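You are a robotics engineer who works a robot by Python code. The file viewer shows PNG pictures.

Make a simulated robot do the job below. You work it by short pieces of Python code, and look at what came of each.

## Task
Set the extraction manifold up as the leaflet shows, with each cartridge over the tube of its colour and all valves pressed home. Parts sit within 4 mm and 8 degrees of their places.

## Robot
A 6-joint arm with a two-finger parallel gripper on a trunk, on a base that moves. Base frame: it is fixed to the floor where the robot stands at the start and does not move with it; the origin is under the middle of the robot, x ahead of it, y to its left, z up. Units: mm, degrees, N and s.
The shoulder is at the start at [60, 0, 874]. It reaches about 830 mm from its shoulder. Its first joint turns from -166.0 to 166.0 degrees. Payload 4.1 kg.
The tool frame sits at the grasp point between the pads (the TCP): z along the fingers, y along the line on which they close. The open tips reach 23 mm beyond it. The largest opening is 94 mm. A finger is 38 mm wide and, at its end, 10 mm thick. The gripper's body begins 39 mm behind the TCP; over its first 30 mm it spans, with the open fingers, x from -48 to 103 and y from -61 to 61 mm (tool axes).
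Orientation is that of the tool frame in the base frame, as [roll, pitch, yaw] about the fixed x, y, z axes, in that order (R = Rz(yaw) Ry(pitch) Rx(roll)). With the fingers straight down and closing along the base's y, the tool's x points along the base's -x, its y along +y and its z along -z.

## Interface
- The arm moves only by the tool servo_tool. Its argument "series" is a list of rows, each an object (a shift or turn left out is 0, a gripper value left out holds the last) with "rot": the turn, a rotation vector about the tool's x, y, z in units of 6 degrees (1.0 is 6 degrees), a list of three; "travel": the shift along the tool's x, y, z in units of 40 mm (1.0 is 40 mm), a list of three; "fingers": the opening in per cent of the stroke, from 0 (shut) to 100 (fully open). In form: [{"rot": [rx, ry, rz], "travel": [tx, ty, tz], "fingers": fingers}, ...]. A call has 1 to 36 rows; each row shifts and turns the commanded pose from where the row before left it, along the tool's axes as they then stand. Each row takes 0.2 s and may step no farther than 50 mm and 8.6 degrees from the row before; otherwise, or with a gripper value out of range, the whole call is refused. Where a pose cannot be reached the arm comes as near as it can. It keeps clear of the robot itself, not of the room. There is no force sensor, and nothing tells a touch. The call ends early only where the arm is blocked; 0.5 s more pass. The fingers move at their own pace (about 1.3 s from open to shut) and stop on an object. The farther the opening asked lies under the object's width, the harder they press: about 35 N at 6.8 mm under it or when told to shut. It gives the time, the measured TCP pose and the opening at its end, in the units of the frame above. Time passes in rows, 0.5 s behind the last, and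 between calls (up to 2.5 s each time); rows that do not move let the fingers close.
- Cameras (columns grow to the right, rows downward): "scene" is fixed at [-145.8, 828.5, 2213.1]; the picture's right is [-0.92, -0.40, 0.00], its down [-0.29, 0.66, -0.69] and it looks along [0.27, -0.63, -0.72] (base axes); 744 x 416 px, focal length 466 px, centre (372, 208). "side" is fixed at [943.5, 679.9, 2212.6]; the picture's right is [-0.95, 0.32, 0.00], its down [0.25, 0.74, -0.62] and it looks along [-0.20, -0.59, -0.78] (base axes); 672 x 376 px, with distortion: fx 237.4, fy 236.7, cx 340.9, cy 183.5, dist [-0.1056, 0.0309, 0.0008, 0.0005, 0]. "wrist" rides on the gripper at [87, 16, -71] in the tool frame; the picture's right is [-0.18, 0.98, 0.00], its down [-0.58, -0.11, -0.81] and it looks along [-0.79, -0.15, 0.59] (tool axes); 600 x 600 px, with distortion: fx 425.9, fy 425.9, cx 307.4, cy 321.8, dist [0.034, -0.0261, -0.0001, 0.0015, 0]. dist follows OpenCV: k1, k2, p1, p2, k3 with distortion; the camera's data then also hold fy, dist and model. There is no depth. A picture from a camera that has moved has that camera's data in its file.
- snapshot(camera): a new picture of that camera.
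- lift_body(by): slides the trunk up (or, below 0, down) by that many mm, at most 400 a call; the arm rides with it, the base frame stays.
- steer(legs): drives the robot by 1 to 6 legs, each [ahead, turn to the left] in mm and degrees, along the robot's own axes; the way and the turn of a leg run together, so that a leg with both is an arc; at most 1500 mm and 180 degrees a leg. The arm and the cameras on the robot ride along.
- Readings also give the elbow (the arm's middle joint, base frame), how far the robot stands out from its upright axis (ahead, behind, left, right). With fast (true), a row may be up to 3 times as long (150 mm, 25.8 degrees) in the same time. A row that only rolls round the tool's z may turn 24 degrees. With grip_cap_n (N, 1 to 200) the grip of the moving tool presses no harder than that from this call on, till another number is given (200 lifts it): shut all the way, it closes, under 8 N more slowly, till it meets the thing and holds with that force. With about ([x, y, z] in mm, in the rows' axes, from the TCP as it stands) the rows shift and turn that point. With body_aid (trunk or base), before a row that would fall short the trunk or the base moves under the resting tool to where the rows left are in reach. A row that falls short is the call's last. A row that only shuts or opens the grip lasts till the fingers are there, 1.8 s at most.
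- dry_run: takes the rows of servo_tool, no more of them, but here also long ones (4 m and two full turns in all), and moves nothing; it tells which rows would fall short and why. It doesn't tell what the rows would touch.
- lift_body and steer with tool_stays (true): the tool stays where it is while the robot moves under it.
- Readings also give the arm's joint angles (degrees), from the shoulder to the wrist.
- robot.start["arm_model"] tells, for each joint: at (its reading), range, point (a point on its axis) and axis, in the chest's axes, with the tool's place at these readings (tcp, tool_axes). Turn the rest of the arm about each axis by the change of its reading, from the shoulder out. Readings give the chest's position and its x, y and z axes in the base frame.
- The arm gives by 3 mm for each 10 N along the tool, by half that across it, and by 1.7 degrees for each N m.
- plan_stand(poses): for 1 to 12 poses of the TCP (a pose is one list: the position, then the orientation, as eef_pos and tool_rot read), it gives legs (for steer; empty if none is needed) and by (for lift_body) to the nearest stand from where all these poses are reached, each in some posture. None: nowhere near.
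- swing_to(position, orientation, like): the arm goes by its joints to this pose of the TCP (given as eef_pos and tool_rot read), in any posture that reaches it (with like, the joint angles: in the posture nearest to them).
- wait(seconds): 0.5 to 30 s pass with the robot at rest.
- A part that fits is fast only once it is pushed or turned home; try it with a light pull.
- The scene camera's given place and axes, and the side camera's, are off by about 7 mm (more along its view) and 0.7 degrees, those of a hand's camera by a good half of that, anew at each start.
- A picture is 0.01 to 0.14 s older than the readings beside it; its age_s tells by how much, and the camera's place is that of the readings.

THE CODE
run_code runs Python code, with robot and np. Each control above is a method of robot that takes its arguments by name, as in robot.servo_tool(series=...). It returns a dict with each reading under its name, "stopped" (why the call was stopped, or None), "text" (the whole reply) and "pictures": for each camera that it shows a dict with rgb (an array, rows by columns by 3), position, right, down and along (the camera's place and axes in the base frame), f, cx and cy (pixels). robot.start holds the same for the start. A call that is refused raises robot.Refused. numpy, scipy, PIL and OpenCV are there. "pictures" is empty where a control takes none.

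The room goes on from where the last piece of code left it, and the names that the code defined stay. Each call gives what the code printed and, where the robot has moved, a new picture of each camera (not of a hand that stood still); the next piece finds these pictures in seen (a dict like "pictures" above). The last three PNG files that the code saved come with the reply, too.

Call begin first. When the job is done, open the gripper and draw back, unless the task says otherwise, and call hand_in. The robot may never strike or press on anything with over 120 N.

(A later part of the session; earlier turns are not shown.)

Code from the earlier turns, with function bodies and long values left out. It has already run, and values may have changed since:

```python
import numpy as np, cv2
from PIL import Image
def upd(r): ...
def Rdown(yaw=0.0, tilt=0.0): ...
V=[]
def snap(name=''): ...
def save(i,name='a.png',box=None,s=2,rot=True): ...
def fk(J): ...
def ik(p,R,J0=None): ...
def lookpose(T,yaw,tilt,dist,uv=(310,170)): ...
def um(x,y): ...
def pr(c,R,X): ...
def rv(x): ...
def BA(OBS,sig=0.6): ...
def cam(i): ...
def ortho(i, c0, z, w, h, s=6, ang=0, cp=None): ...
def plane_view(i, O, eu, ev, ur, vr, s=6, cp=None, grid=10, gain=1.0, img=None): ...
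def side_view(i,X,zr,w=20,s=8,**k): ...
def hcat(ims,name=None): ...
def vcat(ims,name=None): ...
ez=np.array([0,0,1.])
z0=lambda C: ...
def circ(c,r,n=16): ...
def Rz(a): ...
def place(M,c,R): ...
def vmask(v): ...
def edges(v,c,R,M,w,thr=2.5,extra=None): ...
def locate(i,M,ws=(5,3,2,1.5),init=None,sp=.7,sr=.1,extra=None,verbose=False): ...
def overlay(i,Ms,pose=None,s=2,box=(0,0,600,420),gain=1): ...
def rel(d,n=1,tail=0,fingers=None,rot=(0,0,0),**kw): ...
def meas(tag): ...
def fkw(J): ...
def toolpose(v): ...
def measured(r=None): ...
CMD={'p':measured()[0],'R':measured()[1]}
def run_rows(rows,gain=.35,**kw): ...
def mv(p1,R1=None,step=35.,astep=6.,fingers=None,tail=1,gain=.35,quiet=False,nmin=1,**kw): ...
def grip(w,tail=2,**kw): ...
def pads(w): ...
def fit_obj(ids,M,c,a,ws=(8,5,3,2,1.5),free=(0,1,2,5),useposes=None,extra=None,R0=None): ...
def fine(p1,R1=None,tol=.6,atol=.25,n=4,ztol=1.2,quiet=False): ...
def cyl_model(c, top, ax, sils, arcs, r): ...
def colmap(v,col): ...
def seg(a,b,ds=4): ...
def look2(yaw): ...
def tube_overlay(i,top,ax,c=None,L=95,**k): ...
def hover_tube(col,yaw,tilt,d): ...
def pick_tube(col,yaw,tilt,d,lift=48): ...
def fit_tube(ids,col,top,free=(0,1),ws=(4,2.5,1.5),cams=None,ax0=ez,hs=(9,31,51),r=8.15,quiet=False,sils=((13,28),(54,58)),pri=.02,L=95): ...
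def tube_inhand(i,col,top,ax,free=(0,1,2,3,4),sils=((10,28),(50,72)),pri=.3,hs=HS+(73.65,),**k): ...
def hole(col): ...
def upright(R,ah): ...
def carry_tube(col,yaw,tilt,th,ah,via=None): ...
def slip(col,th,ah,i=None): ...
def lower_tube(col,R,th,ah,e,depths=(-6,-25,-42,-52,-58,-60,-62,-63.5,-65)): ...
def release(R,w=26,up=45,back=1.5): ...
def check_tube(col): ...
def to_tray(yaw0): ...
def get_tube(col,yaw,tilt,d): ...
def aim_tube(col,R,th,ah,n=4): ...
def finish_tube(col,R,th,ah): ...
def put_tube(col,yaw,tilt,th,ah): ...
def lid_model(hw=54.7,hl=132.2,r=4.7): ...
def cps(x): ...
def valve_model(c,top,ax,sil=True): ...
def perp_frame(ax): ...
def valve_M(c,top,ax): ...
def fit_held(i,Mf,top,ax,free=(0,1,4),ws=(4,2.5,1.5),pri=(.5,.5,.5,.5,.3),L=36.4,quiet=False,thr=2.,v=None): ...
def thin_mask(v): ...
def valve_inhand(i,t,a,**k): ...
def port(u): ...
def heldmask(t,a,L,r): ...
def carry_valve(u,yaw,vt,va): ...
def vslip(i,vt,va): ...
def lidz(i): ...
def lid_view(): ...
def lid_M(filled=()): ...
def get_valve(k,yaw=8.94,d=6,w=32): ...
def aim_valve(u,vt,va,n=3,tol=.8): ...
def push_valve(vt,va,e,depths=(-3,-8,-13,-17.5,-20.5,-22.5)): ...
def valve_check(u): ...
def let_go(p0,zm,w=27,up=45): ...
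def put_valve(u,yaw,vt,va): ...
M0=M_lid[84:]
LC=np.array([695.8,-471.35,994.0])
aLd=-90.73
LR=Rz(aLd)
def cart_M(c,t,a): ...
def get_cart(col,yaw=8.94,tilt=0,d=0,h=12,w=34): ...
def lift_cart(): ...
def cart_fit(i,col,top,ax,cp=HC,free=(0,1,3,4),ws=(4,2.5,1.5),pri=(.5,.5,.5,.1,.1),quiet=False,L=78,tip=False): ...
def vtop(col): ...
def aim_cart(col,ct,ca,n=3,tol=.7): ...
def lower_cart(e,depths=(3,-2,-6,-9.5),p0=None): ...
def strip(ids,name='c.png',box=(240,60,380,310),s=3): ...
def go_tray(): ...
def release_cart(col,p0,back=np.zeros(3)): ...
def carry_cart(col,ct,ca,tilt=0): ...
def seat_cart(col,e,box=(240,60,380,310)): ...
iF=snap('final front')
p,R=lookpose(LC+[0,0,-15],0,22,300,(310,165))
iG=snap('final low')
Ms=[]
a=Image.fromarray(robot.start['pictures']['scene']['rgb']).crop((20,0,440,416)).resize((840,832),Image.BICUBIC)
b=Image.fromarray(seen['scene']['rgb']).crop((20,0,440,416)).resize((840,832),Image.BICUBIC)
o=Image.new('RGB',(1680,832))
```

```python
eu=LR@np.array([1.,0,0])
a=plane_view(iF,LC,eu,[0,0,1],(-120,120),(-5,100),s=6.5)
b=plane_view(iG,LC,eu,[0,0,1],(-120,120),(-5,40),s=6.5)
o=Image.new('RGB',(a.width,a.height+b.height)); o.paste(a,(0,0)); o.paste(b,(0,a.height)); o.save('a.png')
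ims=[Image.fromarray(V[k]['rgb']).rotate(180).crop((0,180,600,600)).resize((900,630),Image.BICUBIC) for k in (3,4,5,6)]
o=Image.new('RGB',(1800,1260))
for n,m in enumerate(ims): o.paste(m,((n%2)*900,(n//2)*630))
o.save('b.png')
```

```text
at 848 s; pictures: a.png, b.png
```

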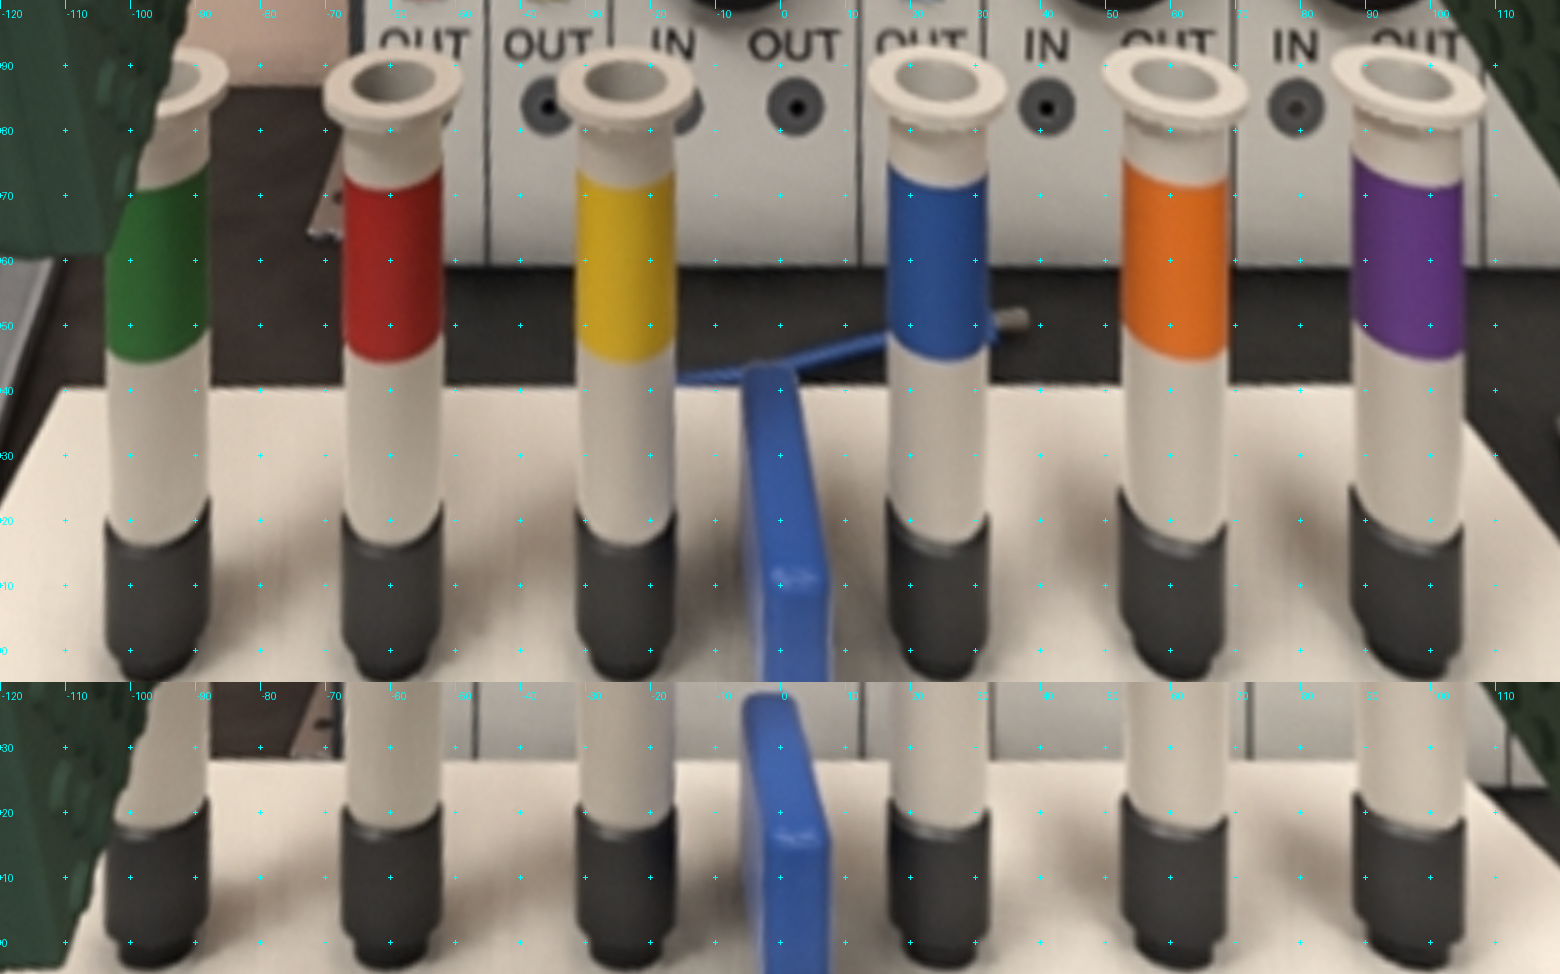

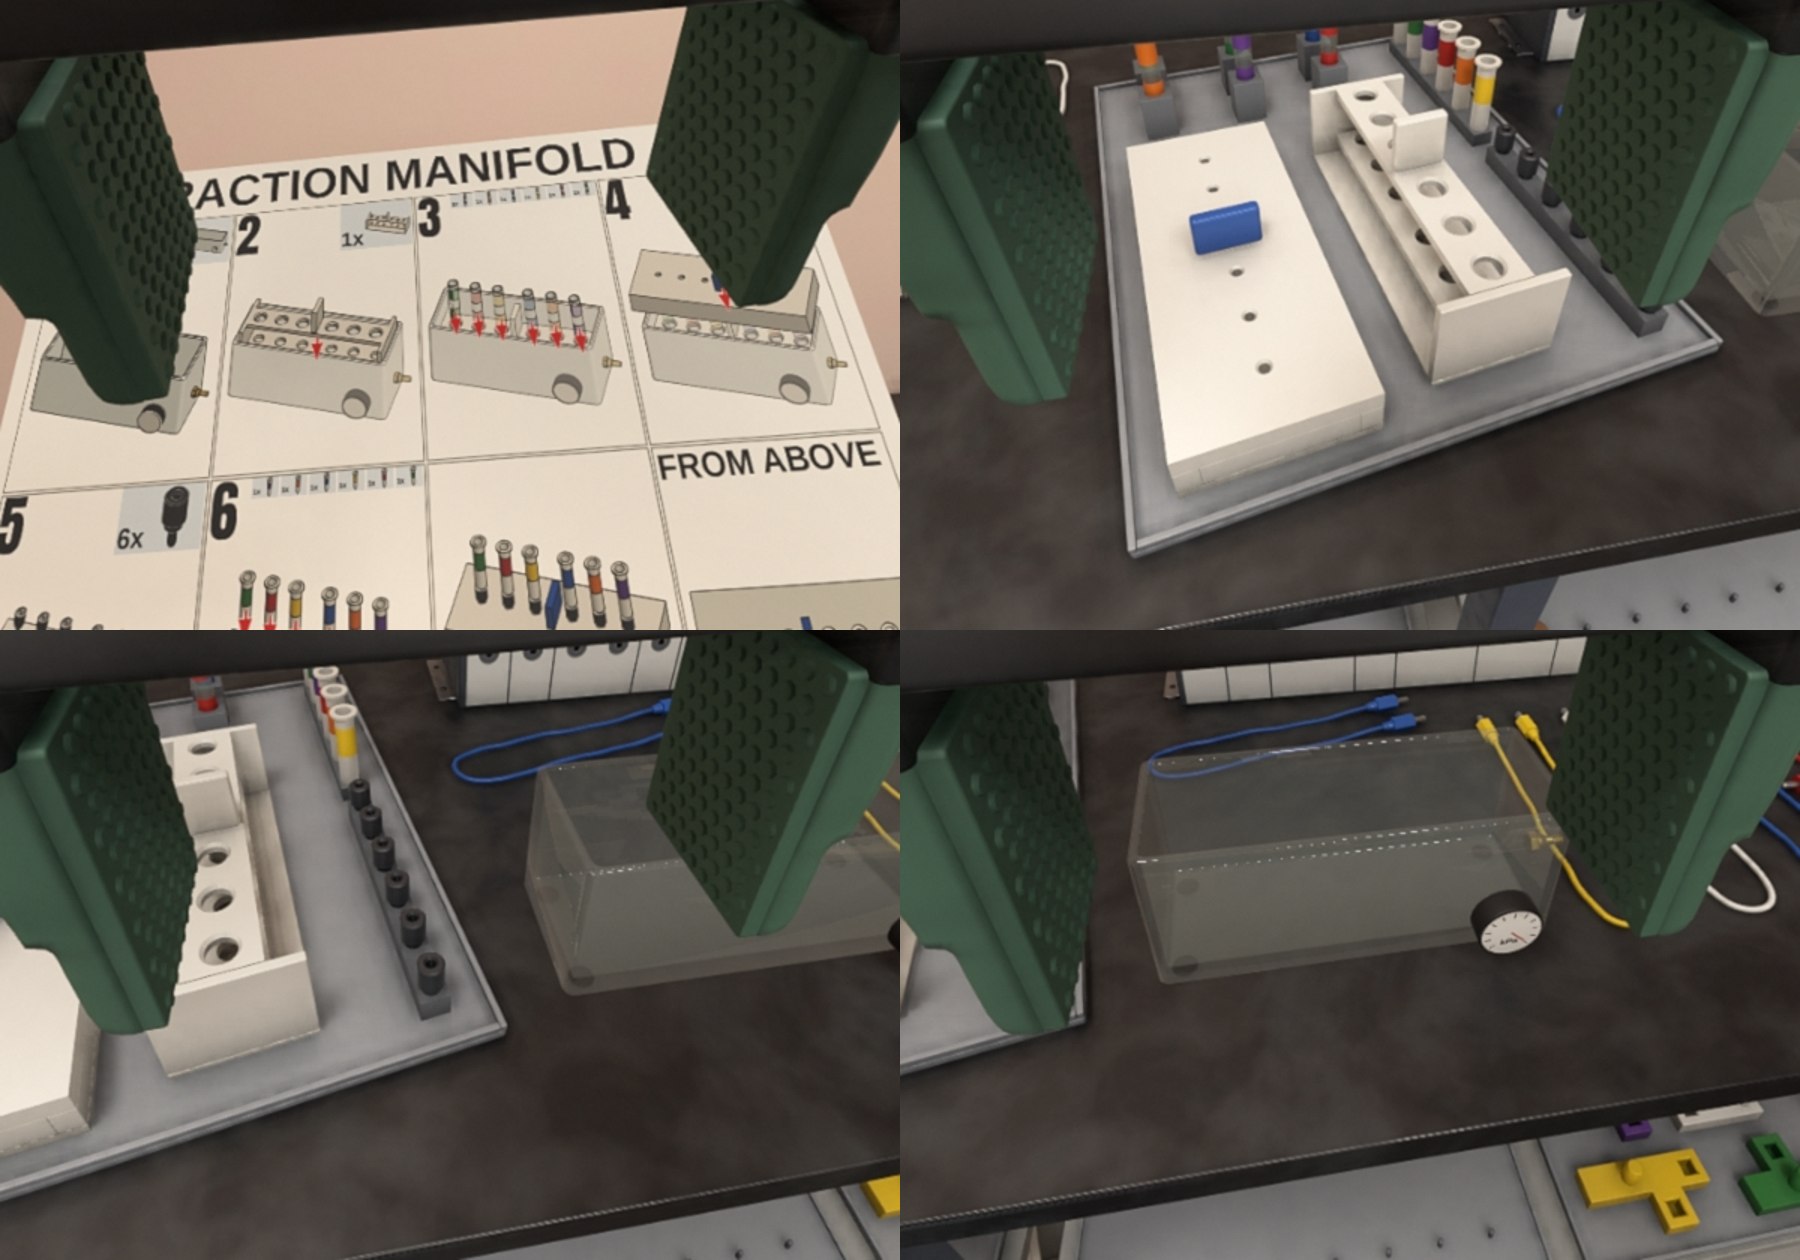

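```python
p,R=lookpose(LC+[0,0,30],0,14,380,(310,170)); print(p,ik(p,R))
mv(p,R,step=20,astep=5,tail=3,fingers=100)
upd(robot.wait(seconds=3)); iH=snap('last')
save(iH,'a.png',box=(100,0,520,300),s=3)
c,a=fit_obj([iH],M0,LC,aLd,free=(0,1,5),ws=(5,3,2))
```

```text
[ 518.44 -450.94 1230.35] (array([ 64.3,  -8.9,   0. , 109.1,  13.2,  74.2, -68.4]), 0.0)
t 850.1 at [ 517.31 -452.16 1229.12] err [-1.13 -1.21 -1.23] aerr [ 0.41  0.08 -0.23] grip 93.8 trunk 47.0
fit n 177 med 0.15 c [ 695.43 -471.45  994.  ] rot [  0.    0.  -90.6]
at 853 s; pictures: scene, wrist, side, a.png
```

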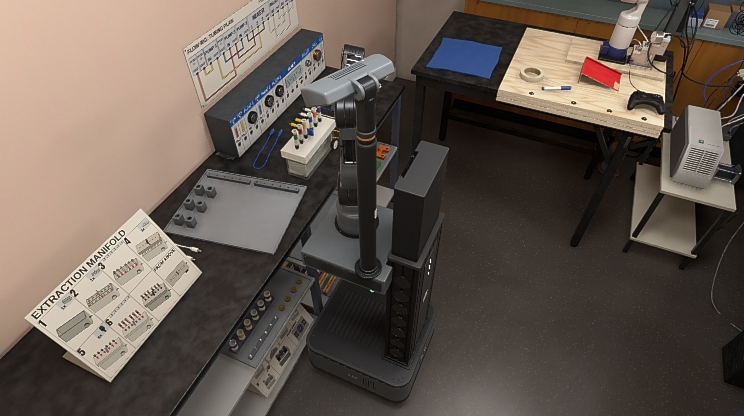

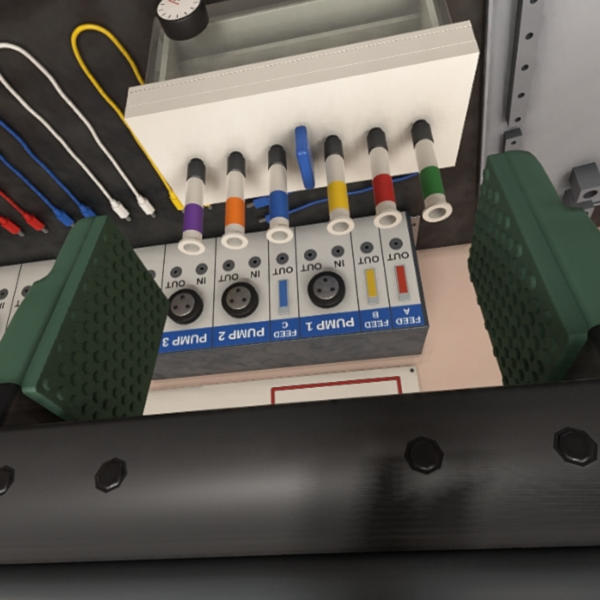

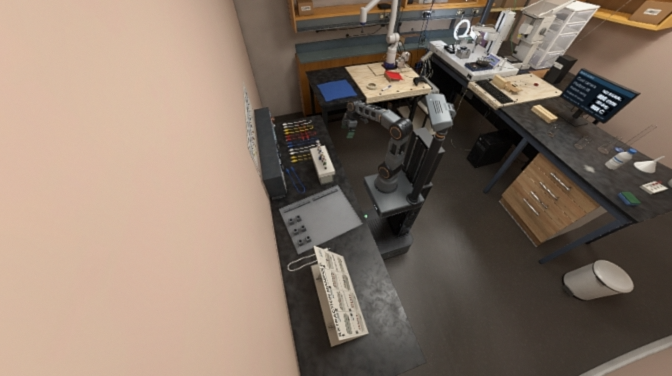

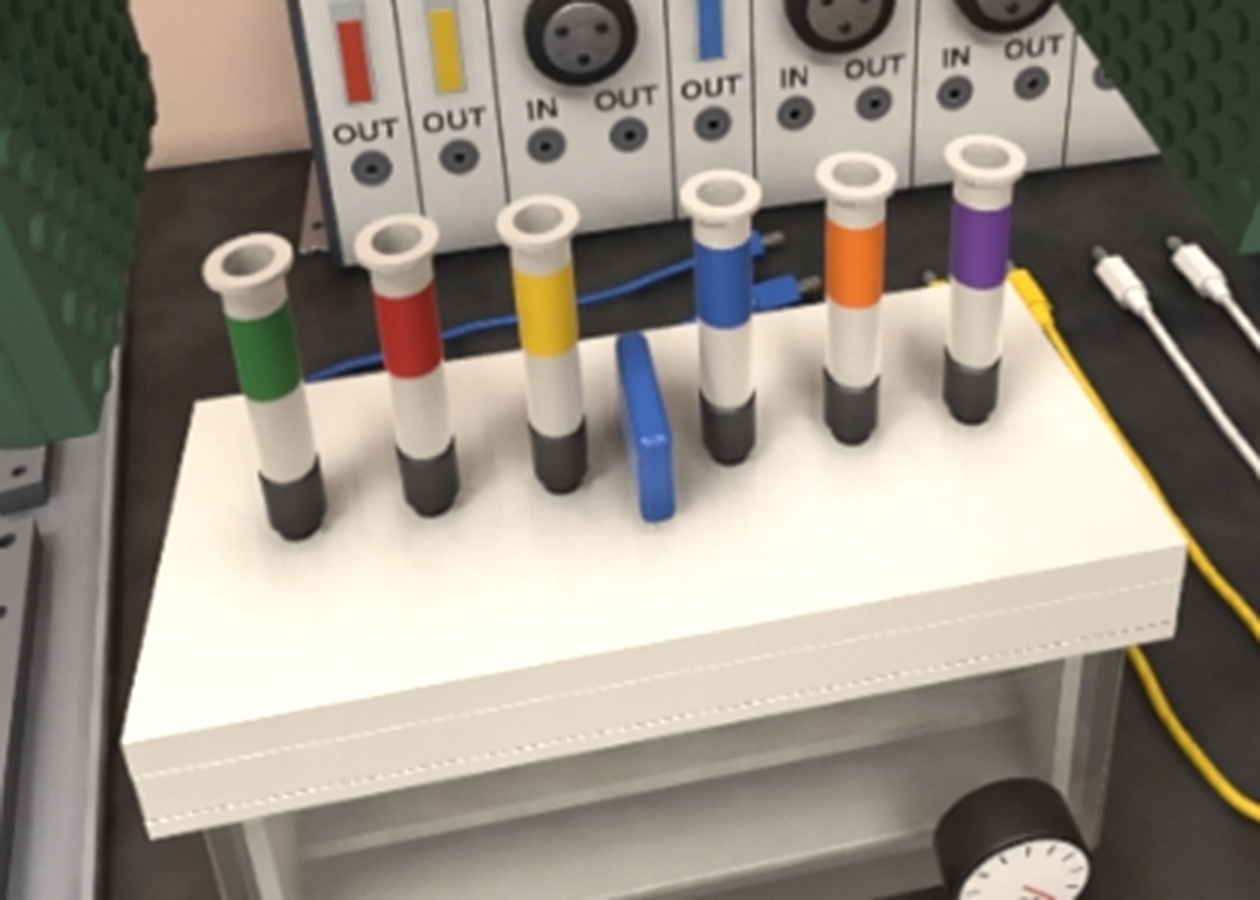

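Request:
hand_in()

```text
Handed in.
```

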